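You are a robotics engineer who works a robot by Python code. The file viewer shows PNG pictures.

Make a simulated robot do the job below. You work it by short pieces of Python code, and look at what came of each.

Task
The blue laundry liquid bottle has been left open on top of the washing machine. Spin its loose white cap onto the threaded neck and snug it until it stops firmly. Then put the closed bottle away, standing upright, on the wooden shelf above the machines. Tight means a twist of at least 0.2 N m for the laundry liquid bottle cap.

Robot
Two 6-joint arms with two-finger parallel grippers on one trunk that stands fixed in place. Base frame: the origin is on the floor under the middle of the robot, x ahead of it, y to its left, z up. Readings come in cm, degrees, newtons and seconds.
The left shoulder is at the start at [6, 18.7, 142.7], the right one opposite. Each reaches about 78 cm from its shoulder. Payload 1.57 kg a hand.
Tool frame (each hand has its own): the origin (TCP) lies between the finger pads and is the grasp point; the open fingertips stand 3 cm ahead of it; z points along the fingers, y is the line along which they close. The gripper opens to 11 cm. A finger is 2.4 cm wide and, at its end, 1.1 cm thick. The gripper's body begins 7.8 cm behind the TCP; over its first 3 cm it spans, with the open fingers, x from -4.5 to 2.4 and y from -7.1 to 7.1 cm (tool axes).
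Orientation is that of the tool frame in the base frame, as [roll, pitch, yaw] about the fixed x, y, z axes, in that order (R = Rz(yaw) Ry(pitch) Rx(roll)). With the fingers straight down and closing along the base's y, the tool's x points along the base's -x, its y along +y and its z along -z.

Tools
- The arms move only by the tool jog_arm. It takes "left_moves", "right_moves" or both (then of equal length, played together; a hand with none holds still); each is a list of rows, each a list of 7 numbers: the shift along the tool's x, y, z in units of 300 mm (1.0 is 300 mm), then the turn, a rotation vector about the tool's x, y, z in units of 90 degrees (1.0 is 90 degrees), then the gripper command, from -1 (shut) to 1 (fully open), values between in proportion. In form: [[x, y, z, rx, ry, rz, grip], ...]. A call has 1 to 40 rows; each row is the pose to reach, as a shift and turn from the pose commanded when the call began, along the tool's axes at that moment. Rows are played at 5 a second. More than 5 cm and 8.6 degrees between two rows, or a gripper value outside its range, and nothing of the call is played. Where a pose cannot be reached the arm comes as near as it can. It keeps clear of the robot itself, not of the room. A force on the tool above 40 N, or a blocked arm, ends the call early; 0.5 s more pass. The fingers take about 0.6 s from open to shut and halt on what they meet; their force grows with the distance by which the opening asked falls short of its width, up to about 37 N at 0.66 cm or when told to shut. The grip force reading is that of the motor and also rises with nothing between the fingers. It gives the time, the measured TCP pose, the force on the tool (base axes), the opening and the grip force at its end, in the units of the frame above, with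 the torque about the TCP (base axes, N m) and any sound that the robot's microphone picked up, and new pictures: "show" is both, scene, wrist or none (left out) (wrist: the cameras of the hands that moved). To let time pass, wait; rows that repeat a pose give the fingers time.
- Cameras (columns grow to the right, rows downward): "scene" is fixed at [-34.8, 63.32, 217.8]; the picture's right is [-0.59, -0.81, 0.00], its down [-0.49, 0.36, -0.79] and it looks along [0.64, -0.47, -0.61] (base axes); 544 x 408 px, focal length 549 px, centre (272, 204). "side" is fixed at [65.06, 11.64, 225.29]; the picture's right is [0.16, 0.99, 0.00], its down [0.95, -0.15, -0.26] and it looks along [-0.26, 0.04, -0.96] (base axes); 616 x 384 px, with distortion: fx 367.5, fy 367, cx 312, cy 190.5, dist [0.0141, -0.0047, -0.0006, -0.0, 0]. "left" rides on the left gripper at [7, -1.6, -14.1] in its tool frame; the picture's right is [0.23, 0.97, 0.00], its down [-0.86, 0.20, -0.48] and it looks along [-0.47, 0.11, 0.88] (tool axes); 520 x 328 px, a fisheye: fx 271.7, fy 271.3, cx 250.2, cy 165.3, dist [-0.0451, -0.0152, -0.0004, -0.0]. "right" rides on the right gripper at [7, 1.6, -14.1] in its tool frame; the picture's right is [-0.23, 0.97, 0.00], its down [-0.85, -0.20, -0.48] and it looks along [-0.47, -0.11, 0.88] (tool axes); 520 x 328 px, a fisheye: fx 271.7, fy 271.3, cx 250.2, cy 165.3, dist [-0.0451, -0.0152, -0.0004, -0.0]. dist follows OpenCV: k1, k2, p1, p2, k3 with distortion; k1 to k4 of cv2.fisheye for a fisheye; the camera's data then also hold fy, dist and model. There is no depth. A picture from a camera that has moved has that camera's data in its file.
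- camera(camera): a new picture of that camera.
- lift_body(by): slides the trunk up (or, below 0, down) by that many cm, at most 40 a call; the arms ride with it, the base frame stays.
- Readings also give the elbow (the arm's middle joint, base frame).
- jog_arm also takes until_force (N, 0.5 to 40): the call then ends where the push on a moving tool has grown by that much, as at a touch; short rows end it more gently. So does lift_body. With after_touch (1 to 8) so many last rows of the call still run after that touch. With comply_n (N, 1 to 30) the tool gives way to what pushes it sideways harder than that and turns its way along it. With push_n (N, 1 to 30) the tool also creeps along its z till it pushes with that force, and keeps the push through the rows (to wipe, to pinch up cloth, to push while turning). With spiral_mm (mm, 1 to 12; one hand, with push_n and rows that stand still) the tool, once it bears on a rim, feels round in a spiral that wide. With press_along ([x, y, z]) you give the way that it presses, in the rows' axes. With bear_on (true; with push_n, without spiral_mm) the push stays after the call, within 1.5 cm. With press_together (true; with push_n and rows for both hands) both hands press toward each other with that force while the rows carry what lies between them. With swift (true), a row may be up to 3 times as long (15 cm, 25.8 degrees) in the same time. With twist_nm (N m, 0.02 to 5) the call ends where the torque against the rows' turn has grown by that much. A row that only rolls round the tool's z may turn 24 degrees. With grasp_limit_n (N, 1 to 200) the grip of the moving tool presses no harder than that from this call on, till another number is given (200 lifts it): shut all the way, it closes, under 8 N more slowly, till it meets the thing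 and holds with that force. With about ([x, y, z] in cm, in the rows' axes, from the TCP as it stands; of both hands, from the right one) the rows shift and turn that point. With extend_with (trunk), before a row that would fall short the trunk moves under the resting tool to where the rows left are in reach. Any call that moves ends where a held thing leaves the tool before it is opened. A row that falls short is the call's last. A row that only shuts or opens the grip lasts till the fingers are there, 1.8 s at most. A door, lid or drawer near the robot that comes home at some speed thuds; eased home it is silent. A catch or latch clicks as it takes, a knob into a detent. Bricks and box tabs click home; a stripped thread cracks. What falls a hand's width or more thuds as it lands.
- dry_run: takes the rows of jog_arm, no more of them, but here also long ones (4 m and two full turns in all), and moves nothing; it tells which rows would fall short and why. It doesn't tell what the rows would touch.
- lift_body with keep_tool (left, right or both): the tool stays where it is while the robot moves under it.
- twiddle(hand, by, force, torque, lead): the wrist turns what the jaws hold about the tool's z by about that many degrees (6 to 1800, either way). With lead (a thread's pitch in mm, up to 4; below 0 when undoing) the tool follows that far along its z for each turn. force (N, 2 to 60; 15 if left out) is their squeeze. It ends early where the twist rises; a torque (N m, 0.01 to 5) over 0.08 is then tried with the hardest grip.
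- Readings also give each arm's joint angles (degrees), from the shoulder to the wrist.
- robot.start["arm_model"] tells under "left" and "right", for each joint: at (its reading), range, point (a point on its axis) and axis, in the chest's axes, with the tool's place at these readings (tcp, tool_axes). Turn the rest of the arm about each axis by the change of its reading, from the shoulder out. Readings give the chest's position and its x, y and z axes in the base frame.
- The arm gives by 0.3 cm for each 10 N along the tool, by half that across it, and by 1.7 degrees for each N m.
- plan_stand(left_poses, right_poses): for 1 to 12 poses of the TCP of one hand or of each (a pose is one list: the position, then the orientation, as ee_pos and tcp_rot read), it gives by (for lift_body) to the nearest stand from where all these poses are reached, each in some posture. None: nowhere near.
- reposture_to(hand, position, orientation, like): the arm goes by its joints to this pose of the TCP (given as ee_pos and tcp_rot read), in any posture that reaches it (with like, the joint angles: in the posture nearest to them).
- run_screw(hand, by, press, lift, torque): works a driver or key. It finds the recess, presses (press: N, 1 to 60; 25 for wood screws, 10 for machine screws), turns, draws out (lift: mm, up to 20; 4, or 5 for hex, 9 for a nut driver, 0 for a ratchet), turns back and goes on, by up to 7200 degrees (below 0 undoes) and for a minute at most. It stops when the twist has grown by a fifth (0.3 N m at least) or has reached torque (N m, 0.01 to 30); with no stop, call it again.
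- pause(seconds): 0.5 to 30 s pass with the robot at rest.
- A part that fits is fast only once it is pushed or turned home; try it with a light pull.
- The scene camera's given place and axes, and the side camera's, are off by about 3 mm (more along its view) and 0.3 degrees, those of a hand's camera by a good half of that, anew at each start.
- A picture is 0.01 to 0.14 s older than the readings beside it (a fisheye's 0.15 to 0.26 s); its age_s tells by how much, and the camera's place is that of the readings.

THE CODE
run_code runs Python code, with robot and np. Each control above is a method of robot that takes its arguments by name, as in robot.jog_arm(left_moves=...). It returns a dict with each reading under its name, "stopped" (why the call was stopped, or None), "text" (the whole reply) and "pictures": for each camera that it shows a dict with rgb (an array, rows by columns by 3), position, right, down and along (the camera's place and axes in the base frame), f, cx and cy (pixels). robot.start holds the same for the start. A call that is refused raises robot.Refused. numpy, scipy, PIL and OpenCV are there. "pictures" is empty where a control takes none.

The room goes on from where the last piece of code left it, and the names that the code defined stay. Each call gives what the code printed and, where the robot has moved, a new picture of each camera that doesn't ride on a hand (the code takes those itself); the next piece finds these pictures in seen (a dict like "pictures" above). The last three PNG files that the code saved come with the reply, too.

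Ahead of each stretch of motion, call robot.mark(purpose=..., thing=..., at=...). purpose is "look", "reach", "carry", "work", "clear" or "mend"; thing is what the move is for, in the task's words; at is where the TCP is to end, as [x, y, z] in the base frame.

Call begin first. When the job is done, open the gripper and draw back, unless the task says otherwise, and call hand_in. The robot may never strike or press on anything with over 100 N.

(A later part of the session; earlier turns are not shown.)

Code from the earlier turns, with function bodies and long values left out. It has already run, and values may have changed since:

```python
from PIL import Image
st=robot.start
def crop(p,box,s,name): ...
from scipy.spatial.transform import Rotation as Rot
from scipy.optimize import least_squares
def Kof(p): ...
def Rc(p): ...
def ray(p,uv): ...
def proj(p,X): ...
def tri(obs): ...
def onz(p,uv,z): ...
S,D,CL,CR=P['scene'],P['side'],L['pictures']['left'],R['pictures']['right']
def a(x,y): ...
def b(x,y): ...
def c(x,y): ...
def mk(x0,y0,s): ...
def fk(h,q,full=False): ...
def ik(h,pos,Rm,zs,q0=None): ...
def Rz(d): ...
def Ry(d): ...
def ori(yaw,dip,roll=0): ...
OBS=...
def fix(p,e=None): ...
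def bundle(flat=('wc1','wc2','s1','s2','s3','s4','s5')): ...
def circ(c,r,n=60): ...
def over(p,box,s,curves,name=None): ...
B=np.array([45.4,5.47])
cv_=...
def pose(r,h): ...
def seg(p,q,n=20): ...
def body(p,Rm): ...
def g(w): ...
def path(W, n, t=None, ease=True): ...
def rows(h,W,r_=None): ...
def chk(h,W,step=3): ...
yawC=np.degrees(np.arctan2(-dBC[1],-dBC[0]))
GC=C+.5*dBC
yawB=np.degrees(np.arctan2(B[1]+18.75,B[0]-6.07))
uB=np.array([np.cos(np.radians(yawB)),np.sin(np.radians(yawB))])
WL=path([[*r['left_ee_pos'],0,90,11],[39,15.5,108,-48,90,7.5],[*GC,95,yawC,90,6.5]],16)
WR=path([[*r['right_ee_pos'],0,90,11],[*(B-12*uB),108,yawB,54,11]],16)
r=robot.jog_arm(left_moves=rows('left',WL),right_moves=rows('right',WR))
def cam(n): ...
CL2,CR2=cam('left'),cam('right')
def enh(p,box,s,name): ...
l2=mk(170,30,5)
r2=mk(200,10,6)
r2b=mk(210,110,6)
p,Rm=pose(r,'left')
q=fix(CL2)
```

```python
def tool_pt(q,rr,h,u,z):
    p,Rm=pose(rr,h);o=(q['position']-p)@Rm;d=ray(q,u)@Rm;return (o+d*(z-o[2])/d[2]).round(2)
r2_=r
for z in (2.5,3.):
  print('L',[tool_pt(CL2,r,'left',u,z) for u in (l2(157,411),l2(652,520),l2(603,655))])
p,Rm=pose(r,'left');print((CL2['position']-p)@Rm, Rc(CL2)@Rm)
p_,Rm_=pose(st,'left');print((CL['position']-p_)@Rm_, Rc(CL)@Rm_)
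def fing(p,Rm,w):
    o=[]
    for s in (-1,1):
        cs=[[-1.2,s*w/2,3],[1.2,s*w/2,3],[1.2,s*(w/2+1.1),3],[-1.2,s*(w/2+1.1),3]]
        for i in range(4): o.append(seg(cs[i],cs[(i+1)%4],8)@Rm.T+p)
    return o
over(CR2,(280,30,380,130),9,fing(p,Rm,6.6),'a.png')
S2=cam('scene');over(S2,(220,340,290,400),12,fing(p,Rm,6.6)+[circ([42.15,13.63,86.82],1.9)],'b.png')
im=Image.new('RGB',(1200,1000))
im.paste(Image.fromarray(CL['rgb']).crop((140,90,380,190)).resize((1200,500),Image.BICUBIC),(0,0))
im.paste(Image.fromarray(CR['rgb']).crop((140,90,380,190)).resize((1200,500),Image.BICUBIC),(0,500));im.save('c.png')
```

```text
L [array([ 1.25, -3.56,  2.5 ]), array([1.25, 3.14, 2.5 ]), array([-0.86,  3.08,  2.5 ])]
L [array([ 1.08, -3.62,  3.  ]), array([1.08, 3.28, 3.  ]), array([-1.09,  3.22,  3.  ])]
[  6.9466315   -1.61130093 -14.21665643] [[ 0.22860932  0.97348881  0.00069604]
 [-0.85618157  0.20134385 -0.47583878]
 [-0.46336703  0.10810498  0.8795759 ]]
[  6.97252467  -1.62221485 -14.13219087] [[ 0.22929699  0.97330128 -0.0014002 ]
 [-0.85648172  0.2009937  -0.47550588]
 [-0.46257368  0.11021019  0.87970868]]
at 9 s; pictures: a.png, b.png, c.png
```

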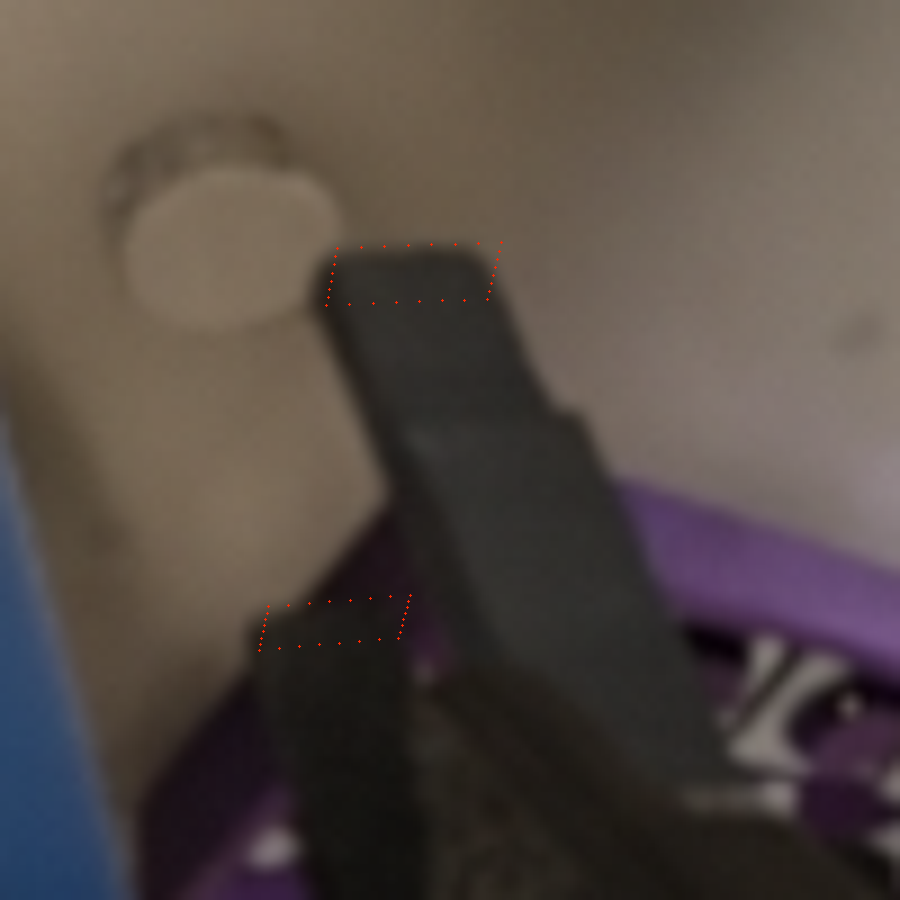

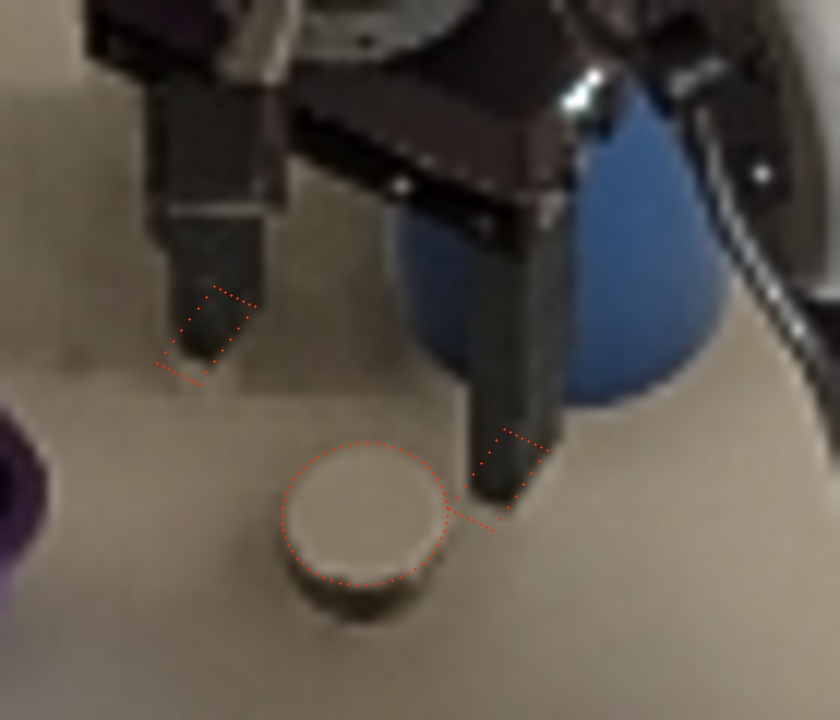

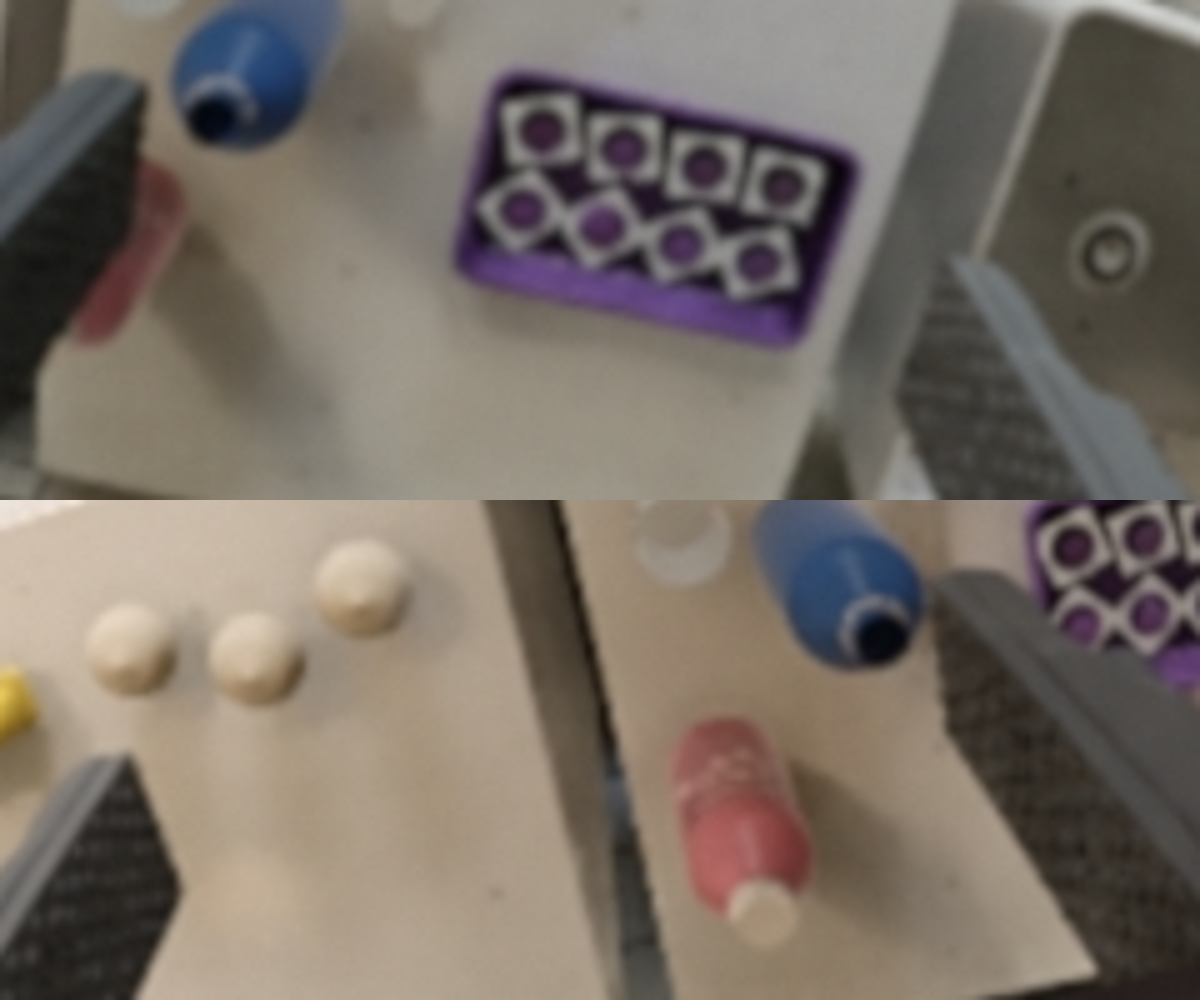

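```python
p,Rm=pose(r,'left')
ct=tool_pt(CL2,r,'left',l2(413,444),8.17)+[0,.17,0];print('cap in tool',ct)
print('bottle foot edge in tool',tool_pt(CL2,r,'left',l2(335,657),9.4))
Cw=p+Rm@ct;print(Cw)
GC=(Cw+ori(yawC,90)@[.45,0,0])[:2];print(GC)
W=path([[*p,yawC,90,6.5],[*GC,93.2,yawC,90,6.2],[*GC,88.45,yawC,90,5.6]],8)
robot.mark(purpose='reach',thing='white cap',at=[float(GC[0]),float(GC[1]),88.45])
r=robot.jog_arm(left_moves=rows('left',W),until_force=4)
print(r['text'])
CL3,CR3=cam('left'),cam('right');r3_=r
enh(CL3,(150,60,370,230),5,'a.png');enh(CR3,(200,10,400,220),5,'b.png')
```

```text
cap in tool [-0.31  0.42  8.17]
bottle foot edge in tool [-5.33 -0.12  9.4 ]
[42.1052854  14.16162764 86.81923431]
[41.92465004 14.57378157]
time: 12.5
left_ee_pos: [42.05, 14.48, 88.39]
left_tcp_rot: [-179.6, 0.2, 113.5]
left_force: [0.7, -0.1, 0.7]
left_moment: [0.02, 0.0, 0.02]
left_grip_width: 5.69
left_gripper_force: 0.1
left_joint angles: [-6.5, 29.3, 0.0, 108.3, 0.7, 42.7, -60.5]
left_elbow: [22.79, 16.82, 128.93]
right_ee_pos: [35.27, -0.76, 107.96]
right_tcp_rot: [179.9, 35.9, -148.3]
right_force: [1.1, -0.2, 0.4]
right_moment: [-0.01, 0.02, 0.03]
right_grip_width: 11.0
right_gripper_force: 0.0
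right_joint angles: [-31.6, -15.8, 0.0, 128.1, 0.2, 31.8, -0.3]
right_elbow: [2.14, -20.99, 134.26]
left joints allow a turn about the tool's z of: [110.0, -230.0]
trunk travel left (down, up): [-58.5, 40.5]
chest position: [0.2, 0.1, 105.71]
chest axes: [[1.0, 0.0, -0.0007], [0.0, 1.0, -0.0001], [0.0007, 0.0001, 1.0]]
at 12 s; pictures: scene, side, a.png, b.png
```

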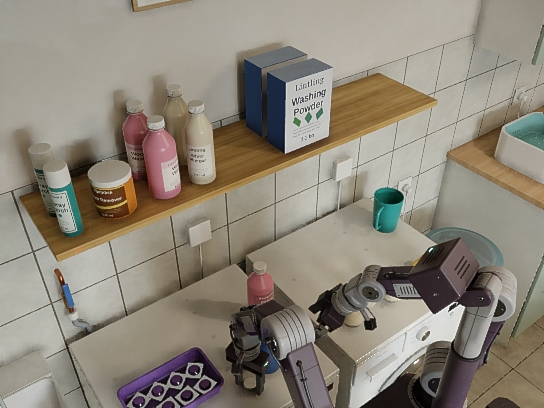

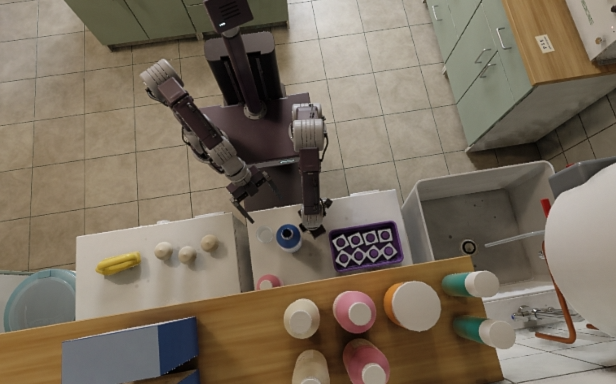

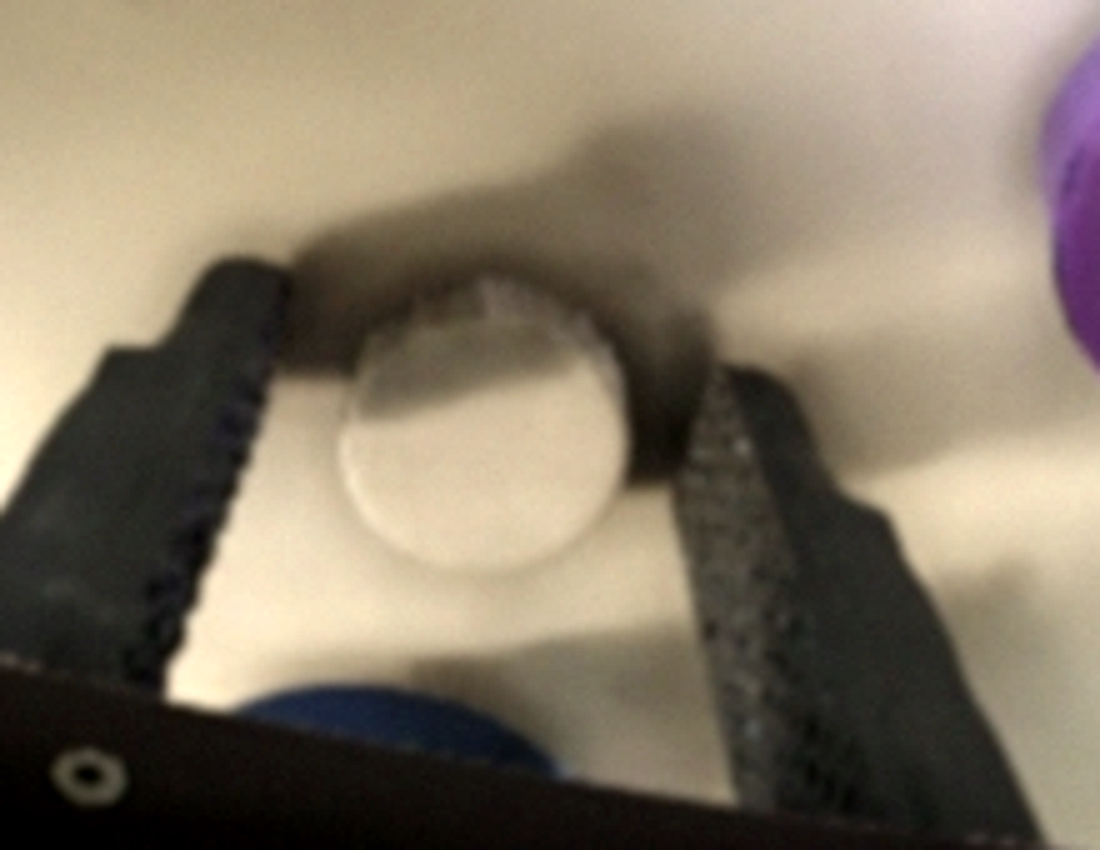

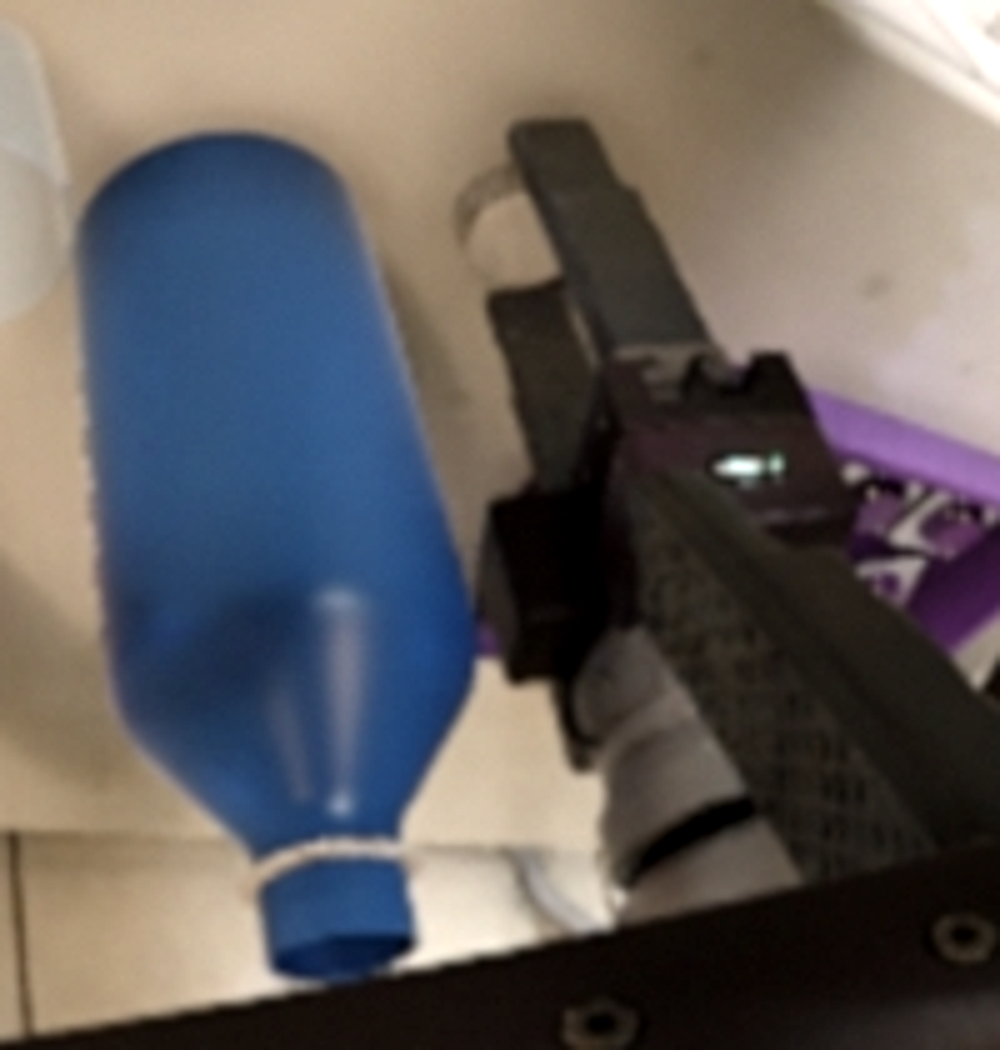

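```python
l3=mk(150,60,5)
print([tool_pt(CL3,r,'left',l3(*u),1.57) for u in ((484,443),(339,443),(629,443),(484,572))])
print(tri([(CL2,l2(413,444)),(CL3,l3(484,443))]))
robot.mark(purpose='reach',thing='white cap',at=list(map(float,r['left_ee_pos'])))
r=robot.jog_arm(left_moves=[[0,0,0,0,0,0,-1]],grasp_limit_n=30)
print(r['text'])
CL4=cam('left');r4_=r
enh(CL4,(180,90,320,200),8,'a.png')
```

```text
[array([-0.29, -0.3 ,  1.57]), array([-0.71, -2.12,  1.57]), array([0.14, 1.51, 1.57]), array([-2.16,  0.12,  1.57])]
(array([41.94, 14.07, 86.74]), [[-0.4, -0.1], [0.5, 0.2]])
time: 13.6
left_ee_pos: [42.01, 14.39, 88.29]
left_tcp_rot: [-179.9, 0.0, 113.4]
left_force: [0.3, 0.3, 0.2]
left_mean force: [0.09, -0.1, 0.0]
left_moment: [0.0, 0.0, 0.04]
left_grip_width: 3.63
left_gripper_force: 28.8
left_joint angles: [-6.8, 29.2, 0.0, 108.4, 0.2, 42.5, -59.8]
left_elbow: [22.68, 16.48, 129.25]
right_ee_pos: [35.26, -0.76, 107.96]
right_tcp_rot: [179.9, 35.9, -148.3]
right_force: [0.4, 0.5, 0.0]
right_mean force: [0.06, -0.11, 0.03]
right_moment: [-0.02, 0.0, 0.0]
right_grip_width: 11.0
right_gripper_force: 0.2
right_joint angles: [-31.6, -15.8, 0.0, 128.1, 0.2, 31.8, -0.3]
right_elbow: [2.14, -20.99, 134.26]
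left joints allow a turn about the tool's z of: [110.0, -230.0]
trunk travel left (down, up): [-58.5, 40.5]
chest position: [0.2, 0.09, 105.71]
chest axes: [[1.0, 0.0, -0.0006], [0.0, 1.0, 0.0], [0.0006, 0.0, 1.0]]
at 14 s; pictures: scene, side, a.png
```

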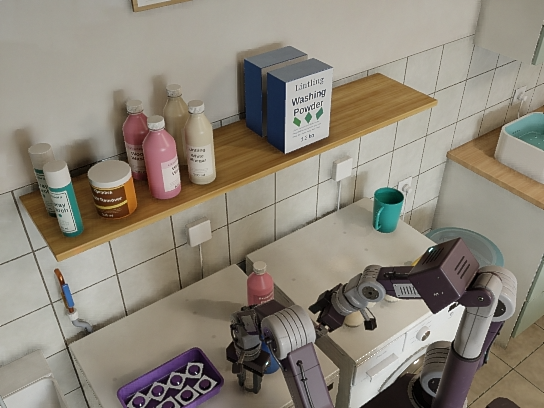

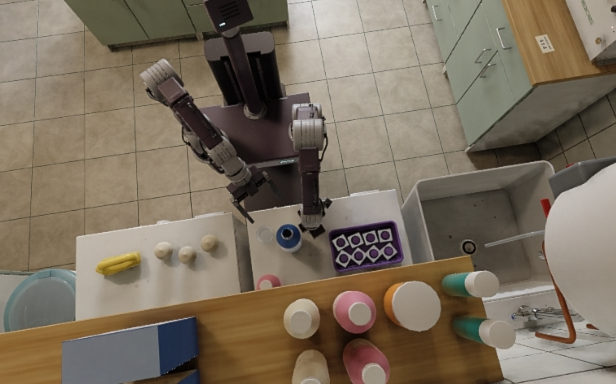

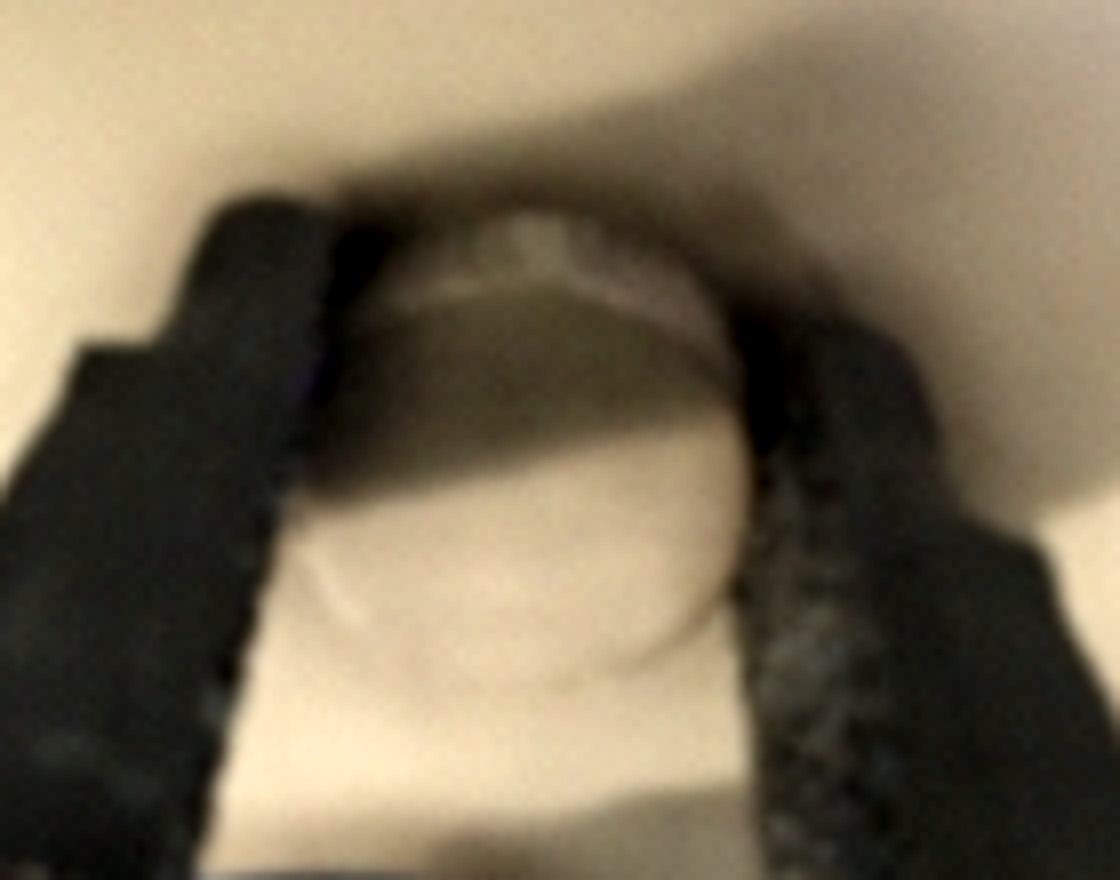

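```python
cc=mk(140,90,5)
print('R tips',[tool_pt(CR,st,'right',cc(*u),3) for u in ((130,257),(183,387),(930,85),(947,225))])
print('R tips fixed',[tool_pt(fix(CR),st,'right',cc(*u),3) for u in ((130,257),(183,387),(930,85),(947,225))])
r3=mk(200,10,5)
def vert_axis(q,uL,uR,rad=None):
    A=[np.mean([np.arctan2(*ray(q,u)[[1,0]]) for u in U]) for U in (uL,uR)]
    m=np.mean(A);h=abs(A[0]-A[1])/2
    return (q['position'][:2]+rad/np.sin(h)*np.array([np.cos(m),np.sin(m)])).round(2)
for q in (CR3,fix(CR3)):
    X=vert_axis(q,[r3(82,350),r3(100,600)],[r3(385,300),r3(458,550)],4.15);print(X,(X-B)@uB,(X-B)@[-uB[1],uB[0]])
    print(onz(q,r3(340,957),107.05),onz(q,r3(215,133),85.4))
```

```text
R tips [array([ 1.27, -5.87,  3.  ]), array([-0.93, -5.83,  3.  ]), array([1.2 , 5.56, 3.  ]), array([-0.9 ,  5.55,  3.  ])]
R tips fixed [array([ 1.12, -5.87,  3.  ]), array([-1.09, -5.83,  3.  ]), array([1.09, 5.57, 3.  ]), array([-1.02,  5.57,  3.  ])]
[45.65  5.43] 0.19189915879900868 -0.16515057630003252
[ 45.19   5.09 107.05] [41.9   3.97 85.4 ]
[45.78  5.54] 0.3602734210028052 -0.13965336415187962
[ 45.67   5.4  107.05] [42.17  4.14 85.4 ]
at 14 s; pictures: none, as the robot has not moved
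```

```python
def rows(h,W,r_=None):
    p0,R0=pose(r if r_ is None else r_,h);o=[];pv=np.zeros(3)
    for w in W:
        v=Rot.from_matrix(R0.T@ori(w[3],w[4])).as_rotvec(degrees=True);n=np.linalg.norm(v)
        if n>1e-6: v=min((v+k*360*v/n for k in (-1,0,1)),key=lambda x:np.linalg.norm(x-pv))
        pv=v;o.append([*((w[:3]-p0)@R0/30),*(v/90),g(w[5])])
    return np.array(o).tolist()
capT=np.array([-.3,0,0]);N=np.array([45.55,5.9]);yaw0=145
H=np.r_[N,112.0]-ori(yaw0,90)@capT
p,_=pose(r,'left')
WL=path([[*p,-66.6,90,0],[41.7,15.1,94,-66.6,90,0],[41.6,15.3,101,-64,90,0],[42,14.6,109.5,-22,90,0],[43,12.3,112.6,40,90,0],[*H,yaw0,90,0]],38,t=[0,3,6.5,12.5,21,35])
pr,_=pose(r,'right')
WR2=path([[*pr,yawB,54,11],[*(B-6*uB),100.3,yawB,37,11],[*(B-.7*uB),96.5,yawB,30,11]],20)
WR=np.vstack([np.tile([*pr,yawB,54.1,11],(14,1)),WR2,np.tile(WR2[-1],(4,1))])
print(np.abs(np.diff(WL[:,3])).max());chk('left',WL,5)
d=robot.dry_run(left_moves=rows('left',WL),right_moves=rows('right',WR))['text'];print(d)
if d.startswith('every row'):
    robot.mark(purpose='carry',thing='white cap',at=list(map(float,H)))
    r=robot.jog_arm(left_moves=rows('left',WL),right_moves=rows('right',WR));print(r['text'])
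    CL5,CR5=cam('left'),cam('right');r5_=r
    crop(CL5,(0,0,520,328),2,'a.png');crop(CR5,(0,0,520,328),2,'b.png')
```

```text
8.782007863494368
0 [ 42.   14.5  88.8 -66.6  90.    0. ] [ -6.7  28.7   0.  108.4   0.   42.9 -59.9] 0.0
5 [ 41.6  15.2  97.1 -66.   90.    0. ] [ -5.6  19.3   0.  102.1   0.   58.6 -60.5] 0.0
10 [ 41.7  15.1 106.1 -47.4  90.    0. ] [ -5.8  15.    0.   87.3   0.   77.7 -41.6] 0.0
15 [ 42.2  14.2 110.6  -7.6  90.    0. ] [-7.1 16.3  0.  75.1  0.  88.6 -0.6] 0.0
20 [ 42.8  12.8 112.5  28.9  90.    0. ] [-9.1 18.8  0.  67.2  0.  94.  38.1] 0.0
25 [ 43.6  11.  112.6  65.9  90.    0. ] [-11.6  21.6   0.   62.7   0.   95.7  77.5] 0.0
30 [ 44.5   8.7 112.5 103.3  90.    0. ] [-14.5  25.5   0.   56.8   0.   97.7 117.9] 0.0
35 [ 45.6   6.2 112.1 139.3  90.    0. ] [-17.6  30.5   0.   49.3   0.  100.2 156.9] 0.0
37 [ 45.8   5.7 112.  145.   90.    0. ] [-18.1  31.4   0.   47.9   0.  100.6 163.1] 0.0
every row is in reach
Traceback (most recent call last):
  File "code18", line 20, in <module>
    r=robot.jog_arm(left_moves=rows('left',WL),right_moves=rows('right',WR));print(r['text'])
Refused: row 12 steps farther than a row can; nothing moved
at 14 s; pictures: scene, side
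```

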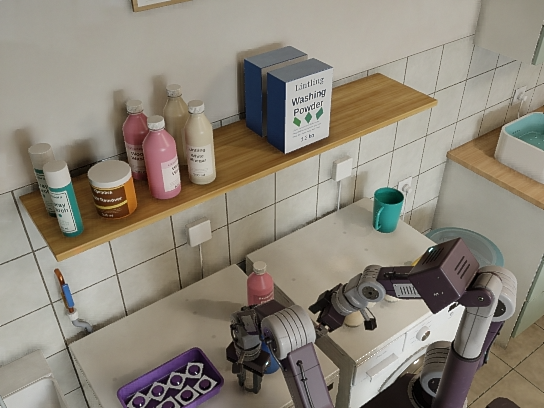

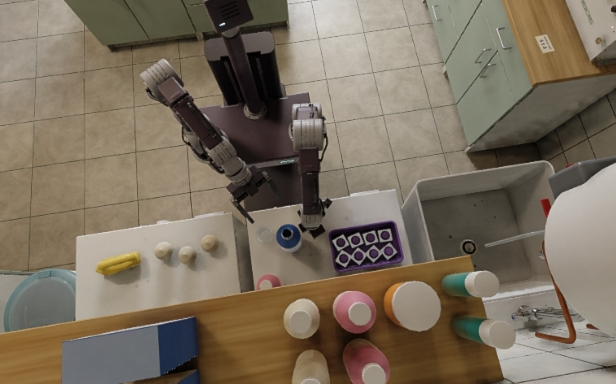

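```python
WL=path([[*p,-66.6,90,0],[41.7,15.1,94,-66.6,90,0],[41.6,15.3,101,-64,90,0],[42,14.6,109.5,-26,90,0],[43,12.3,112.6,40,90,0],[*H,yaw0,90,0]],40,t=[0,3,6.5,12.5,21,35])
WR=np.vstack([np.tile([*pr,yawB,54.1,11],(15,1)),WR2,np.tile(WR2[-1],(5,1))])
print(np.abs(np.diff(WL[:,3])).max())
robot.mark(purpose='carry',thing='white cap',at=list(map(float,H)))
r=robot.jog_arm(left_moves=rows('left',WL),right_moves=rows('right',WR));print(r['text'])
CL5,CR5=cam('left'),cam('right');r5_=r
crop(CL5,(0,0,520,328),2,'a.png');crop(CR5,(0,0,520,328),2,'b.png')
S5=cam('scene');crop(S5,(215,250,345,390),7,'c.png')
```

```text
7.60747733905405
time: 22.7
left_ee_pos: [45.82, 5.95, 112.13]
left_tcp_rot: [179.8, -0.4, -35.0]
left_force: [0.0, -0.1, 0.1]
left_moment: [0.02, 0.0, 0.0]
left_grip_width: 3.63
left_gripper_force: 28.9
left_joint angles: [-17.7, 30.8, 0.0, 48.7, 0.4, 100.2, 162.8]
left_elbow: [22.57, 13.13, 128.45]
right_ee_pos: [44.88, 5.05, 96.45]
right_tcp_rot: [179.9, 60.0, -148.6]
right_force: [0.1, -0.2, 0.0]
right_moment: [0.02, 0.0, 0.03]
right_grip_width: 11.0
right_gripper_force: 0.0
right_joint angles: [-31.5, 20.3, 0.0, 140.6, -0.1, -40.9, 0.1]
right_elbow: [16.95, -11.85, 131.33]
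left joints allow a turn about the tool's z of: [330.0, -10.0]
right joints allow a turn about the tool's z of: [170.0, -170.0]
trunk travel left (down, up): [-58.5, 40.5]
chest position: [0.25, 0.11, 105.71]
chest axes: [[1.0, 0.0, -0.0012], [0.0, 1.0, -0.0002], [0.0012, 0.0002, 1.0]]
at 23 s; pictures: scene, side, a.png, b.png, c.png
```

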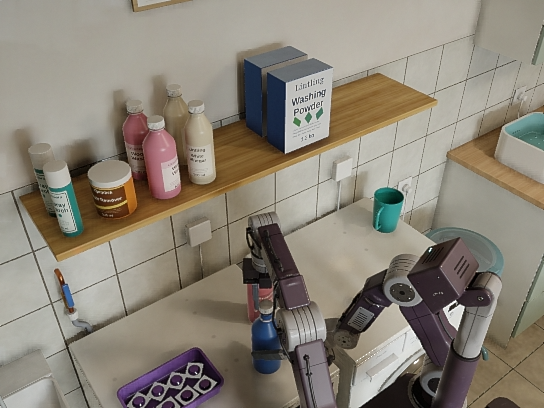

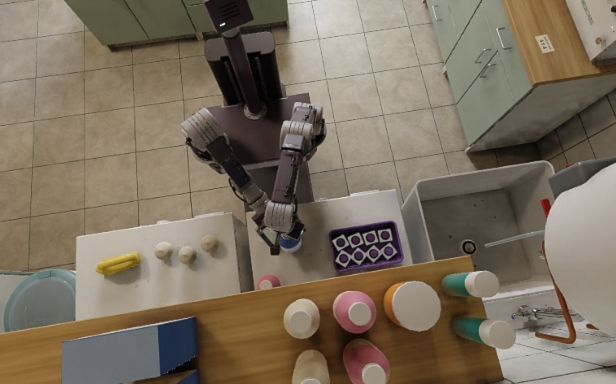

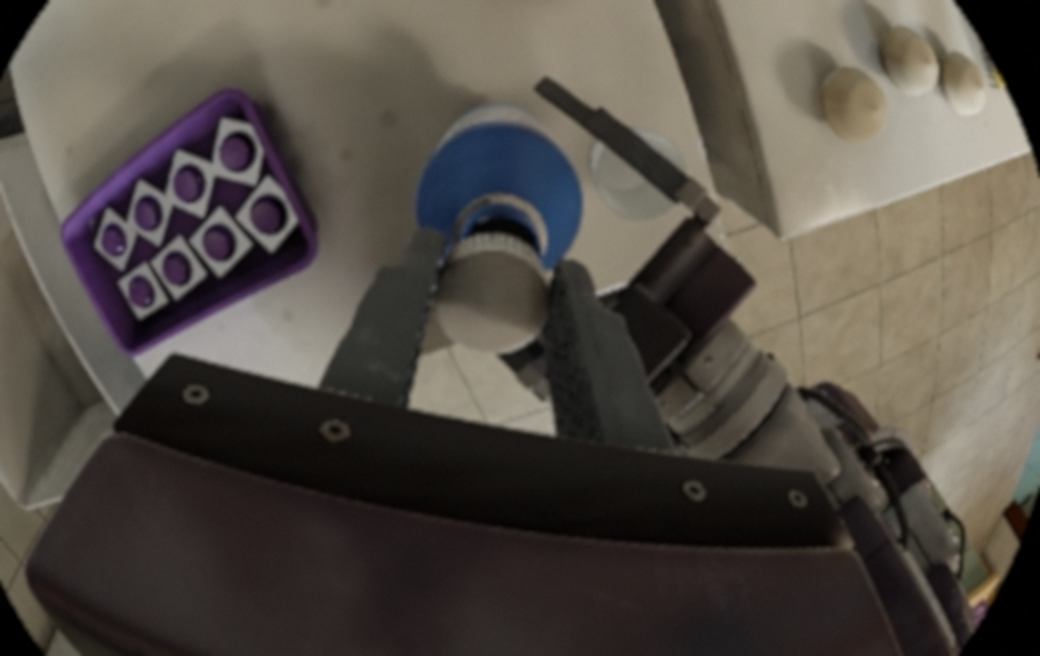

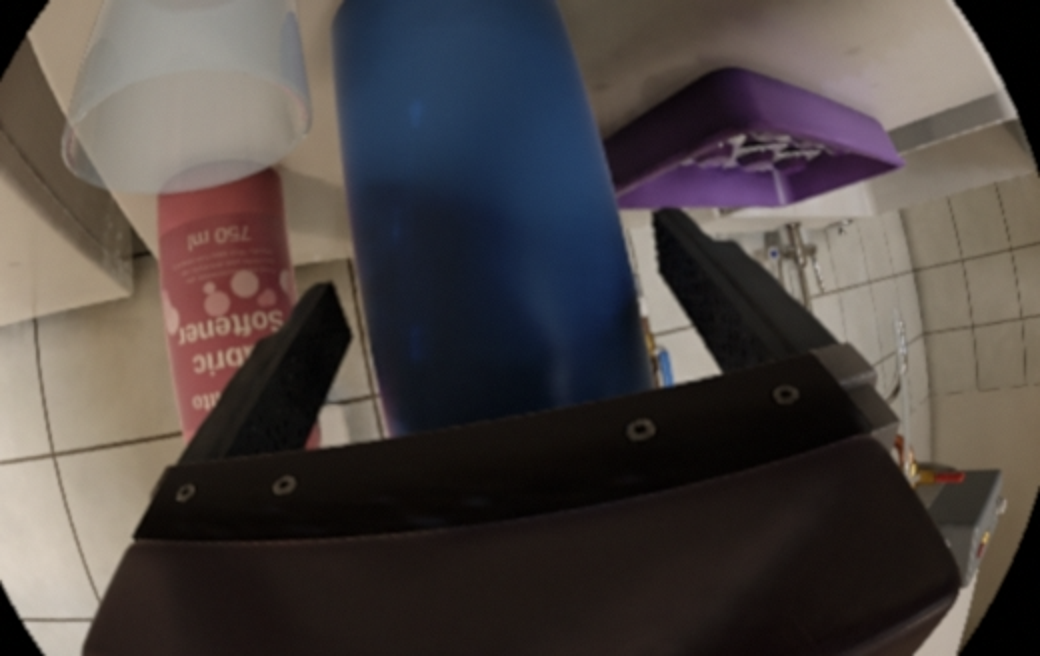

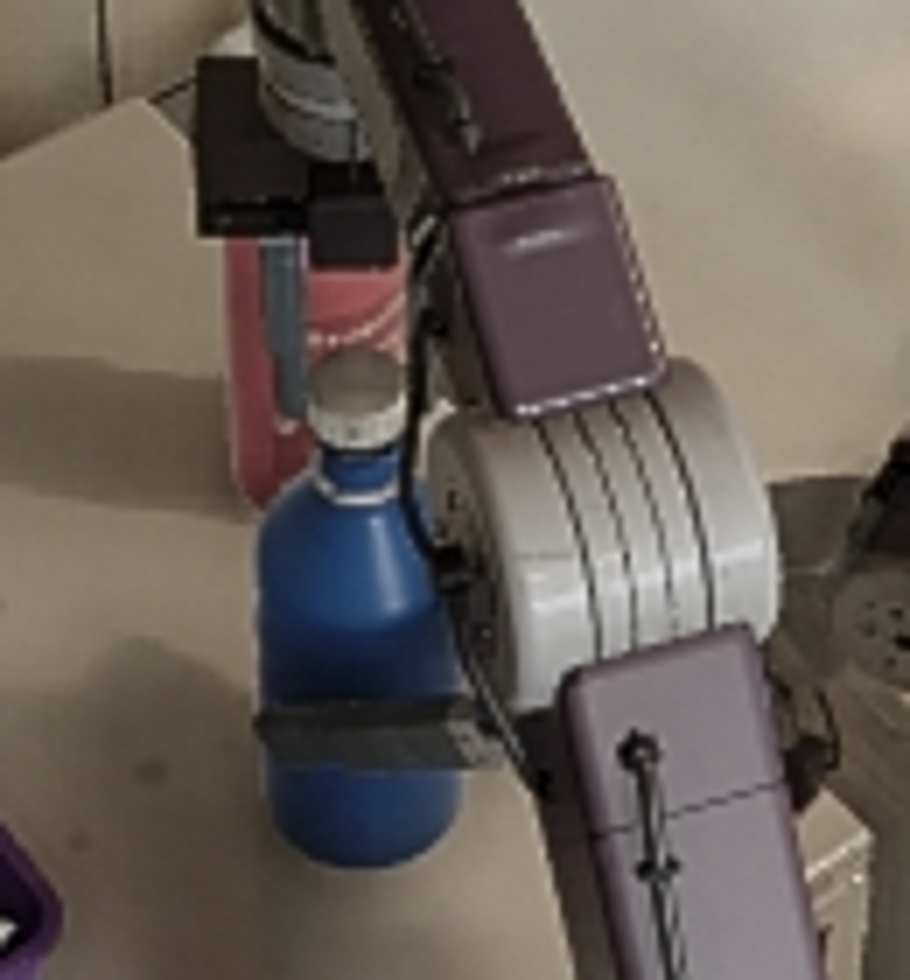

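```python
X=vert_axis(fix(CR5),[c(337,120),c(372,350)],[c(590,110),c(640,310)],4.15)
pr,Rr=pose(r,'right');off=((X-pr[:2])@uB,(X-pr[:2])@[-uB[1],uB[0]]);print(X,off)
assert abs(off[1]+.14)<.25
robot.mark(purpose='reach',thing='blue laundry liquid bottle',at=list(map(float,pr)))
r=robot.jog_arm(right_moves=[[0,0,0,0,0,0,-1]],grasp_limit_n=24);print(r['text'])
CL6,CR6,S6=cam('left'),cam('right'),cam('scene');r6_=r
enh(CL6,(190,45,310,185),8,'a.png');crop(S6,(245,285,290,335),20,'b.png')
```

```text
[45.69  5.6 ] (np.float64(0.9781104692136712), np.float64(0.04358795721990425))
time: 24.2
left_ee_pos: [45.81, 5.94, 112.14]
left_tcp_rot: [179.8, -0.4, -35.0]
left_force: [0.1, -0.5, -0.4]
left_mean force: [-0.1, -0.12, 0.04]
left_moment: [-0.03, 0.02, 0.0]
left_grip_width: 3.63
left_gripper_force: 28.9
left_joint angles: [-17.7, 30.8, 0.0, 48.7, 0.4, 100.2, 162.8]
left_elbow: [22.57, 13.13, 128.45]
right_ee_pos: [44.81, 5.0, 96.56]
right_tcp_rot: [-179.6, 60.4, -148.1]
right_force: [0.7, -0.5, 1.8]
right_mean force: [0.29, -0.14, 0.87]
right_moment: [0.0, 0.01, 0.0]
right_grip_width: 8.28
right_gripper_force: 22.8
right_joint angles: [-31.6, 20.4, 0.0, 140.7, 0.1, -41.6, -0.3]
right_elbow: [17.45, -11.79, 131.36]
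right joints allow a turn about the tool's z of: [170.0, -170.0]
trunk travel left (down, up): [-58.5, 40.5]
chest position: [0.24, 0.1, 105.71]
chest axes: [[1.0, 0.0, -0.0011], [0.0, 1.0, -0.0001], [0.0011, 0.0001, 1.0]]
at 24 s; pictures: scene, side, a.png, b.png
```

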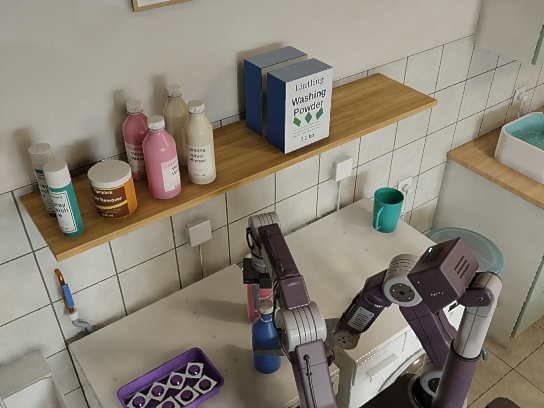

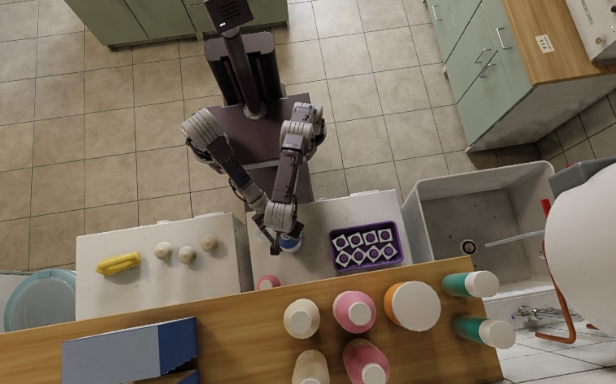

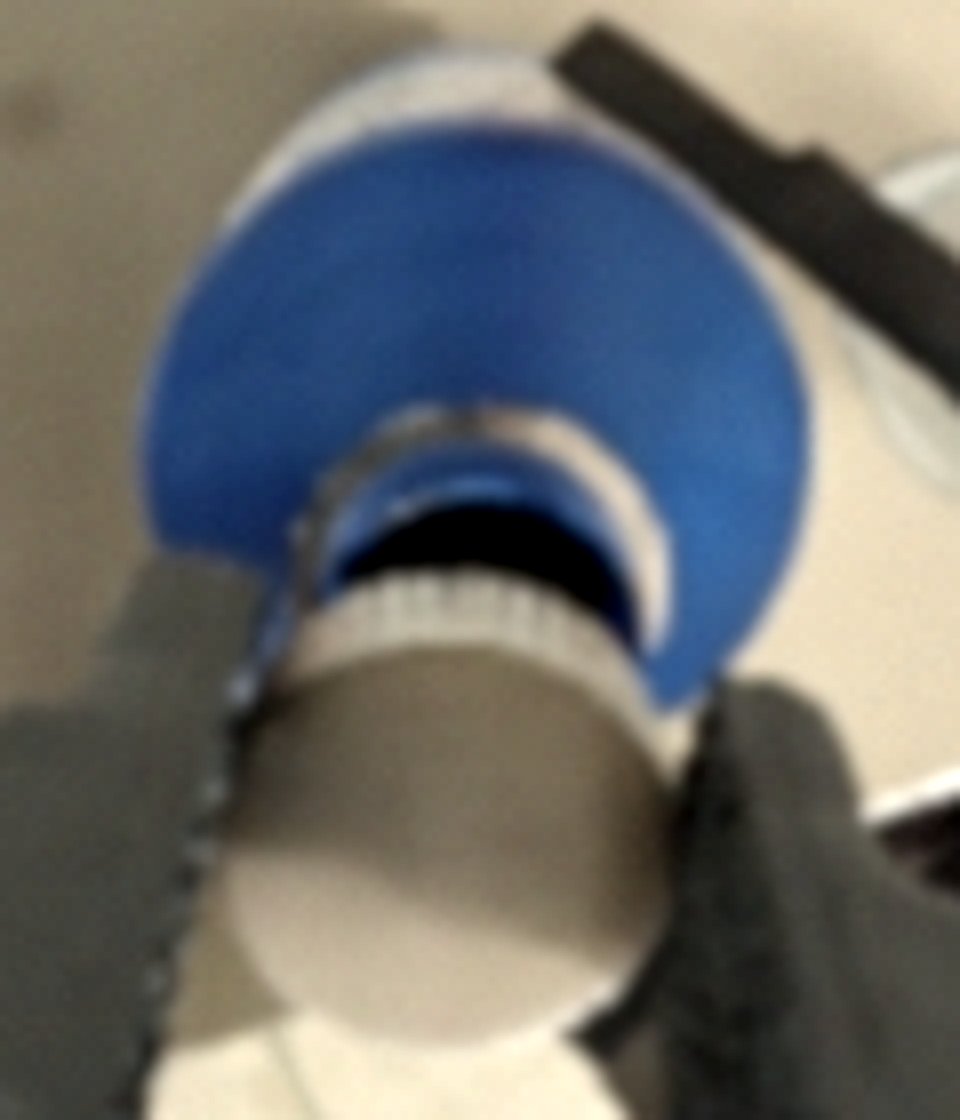

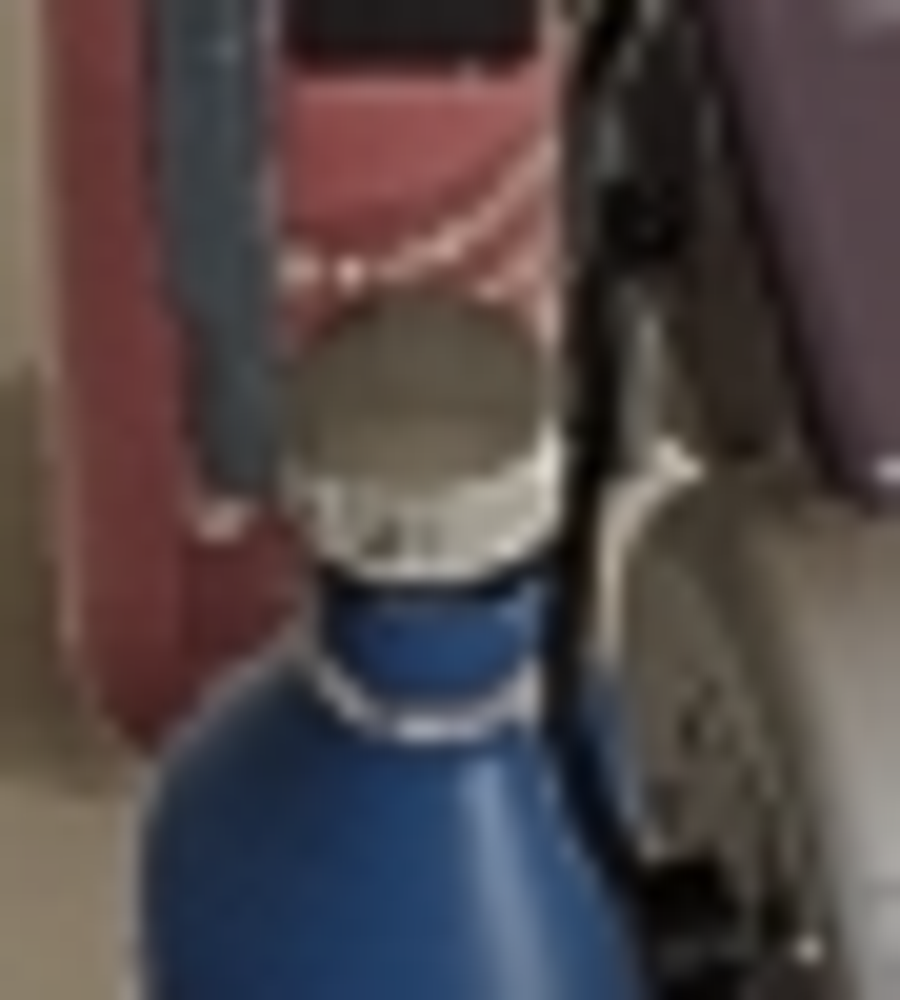

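```python
l6=mk(190,45,8)
def fitc(q,U,z,rad=None):
    X=np.array([(q['position']+ray(q,u)*(z-q['position'][2])/ray(q,u)[2])[:2] for u in U])
    s=least_squares(lambda v:np.linalg.norm(X-v[:2],axis=1)-(v[2] if rad is None else rad),[45.6,5.9,2.])
    return s.x.round(2),round(float(np.abs(s.fun).max()),2)
E={'cap top':([(470,645),(350,662),(280,700),(600,700),(660,790),(675,860),(620,990),(540,1040),(430,1052),(320,1025),(250,955),(224,860)],110.62),
'cap bottom':([(310,612),(380,577),(470,566),(560,595),(620,645),(655,705)],109.05),
'mouth':([(335,577),(400,522),(480,503),(550,522),(605,575),(630,630)],107.05),
'ring':([(292,560),(320,485),(390,422),(480,403),(570,422),(635,480),(670,560),(668,630)],105.15),
'shoulder':([(150,530),(143,450),(175,320),(260,205),(380,135),(490,121),(600,142),(720,228),(790,340),(810,450),(780,580),(730,660)],100.5)}
FC={}
for k,(U,z) in E.items(): FC[k]=fitc(CL6,[l6(*u) for u in U],z);print(k,FC[k])
print('cap bottom r fixed',fitc(CL6,[l6(*u) for u in E['cap bottom'][0]],109.05,FC['cap top'][0][2]))
p,Rm=pose(r,'left');print('cap in tool',(np.r_[FC['cap top'][0][:2],110.62]-p)@Rm)
s6=mk(245,285,20);print('scene cap',onz(fix(S6),s6(416,392),110.62),'ring front',onz(fix(S6),s6(428,730),105.15))
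```

```text
cap top (array([45.39,  6.36,  1.84]), 0.05)
cap bottom (array([45.48,  6.31,  1.88]), 0.01)
mouth (array([45.72,  5.99,  1.5 ]), 0.02)
ring (array([45.73,  5.89,  1.97]), 0.03)
shoulder (array([45.92,  5.83,  4.14]), 0.07)
cap bottom r fixed (array([45.51,  6.28,  2.  ]), 0.01)
cap in tool [-0.59554322 -0.10843253  1.51551003]
scene cap [ 45.27   5.96 110.62] ring front [ 44.41   6.42 105.15]
at 24 s; pictures: none, as the robot has not moved
```

```python
T=p[:2]+[.32,-.38]
robot.mark(purpose='carry',thing='white cap',at=[float(T[0]),float(T[1]),109.2])
W=path([[*p,yaw0,90,0],[*T,110.7,yaw0,90,0]],4)
r=robot.jog_arm(left_moves=rows('left',W));print(r['text'])
CL7,S7=cam('left'),cam('scene');r7_=r
enh(CL7,(190,45,310,185),8,'a.png');crop(S7,(245,285,290,335),20,'b.png')
```

```text
time: 25.3
left_ee_pos: [46.05, 5.53, 110.7]
left_tcp_rot: [-179.9, 0.3, -35.1]
left_force: [0.0, 0.3, -0.2]
left_moment: [0.0, -0.02, -0.03]
left_grip_width: 3.63
left_gripper_force: 29.6
left_joint angles: [-18.4, 31.3, 0.0, 51.1, -0.2, 97.8, 163.3]
left_elbow: [23.0, 13.22, 128.64]
right_ee_pos: [44.81, 5.0, 96.56]
right_tcp_rot: [-179.6, 60.4, -148.1]
right_force: [1.1, 0.9, 2.9]
right_moment: [-0.06, 0.02, -0.01]
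right_grip_width: 8.28
right_gripper_force: 22.4
right_joint angles: [-31.6, 20.4, 0.0, 140.7, 0.1, -41.6, -0.3]
right_elbow: [17.45, -11.79, 131.36]
left joints allow a turn about the tool's z of: [330.0, 0.0]
trunk travel left (down, up): [-58.5, 40.5]
chest position: [0.25, 0.1, 105.71]
chest axes: [[1.0, 0.0, -0.0011], [0.0, 1.0, -0.0001], [0.0011, 0.0001, 1.0]]
at 25 s; pictures: scene, side, a.png, b.png
```

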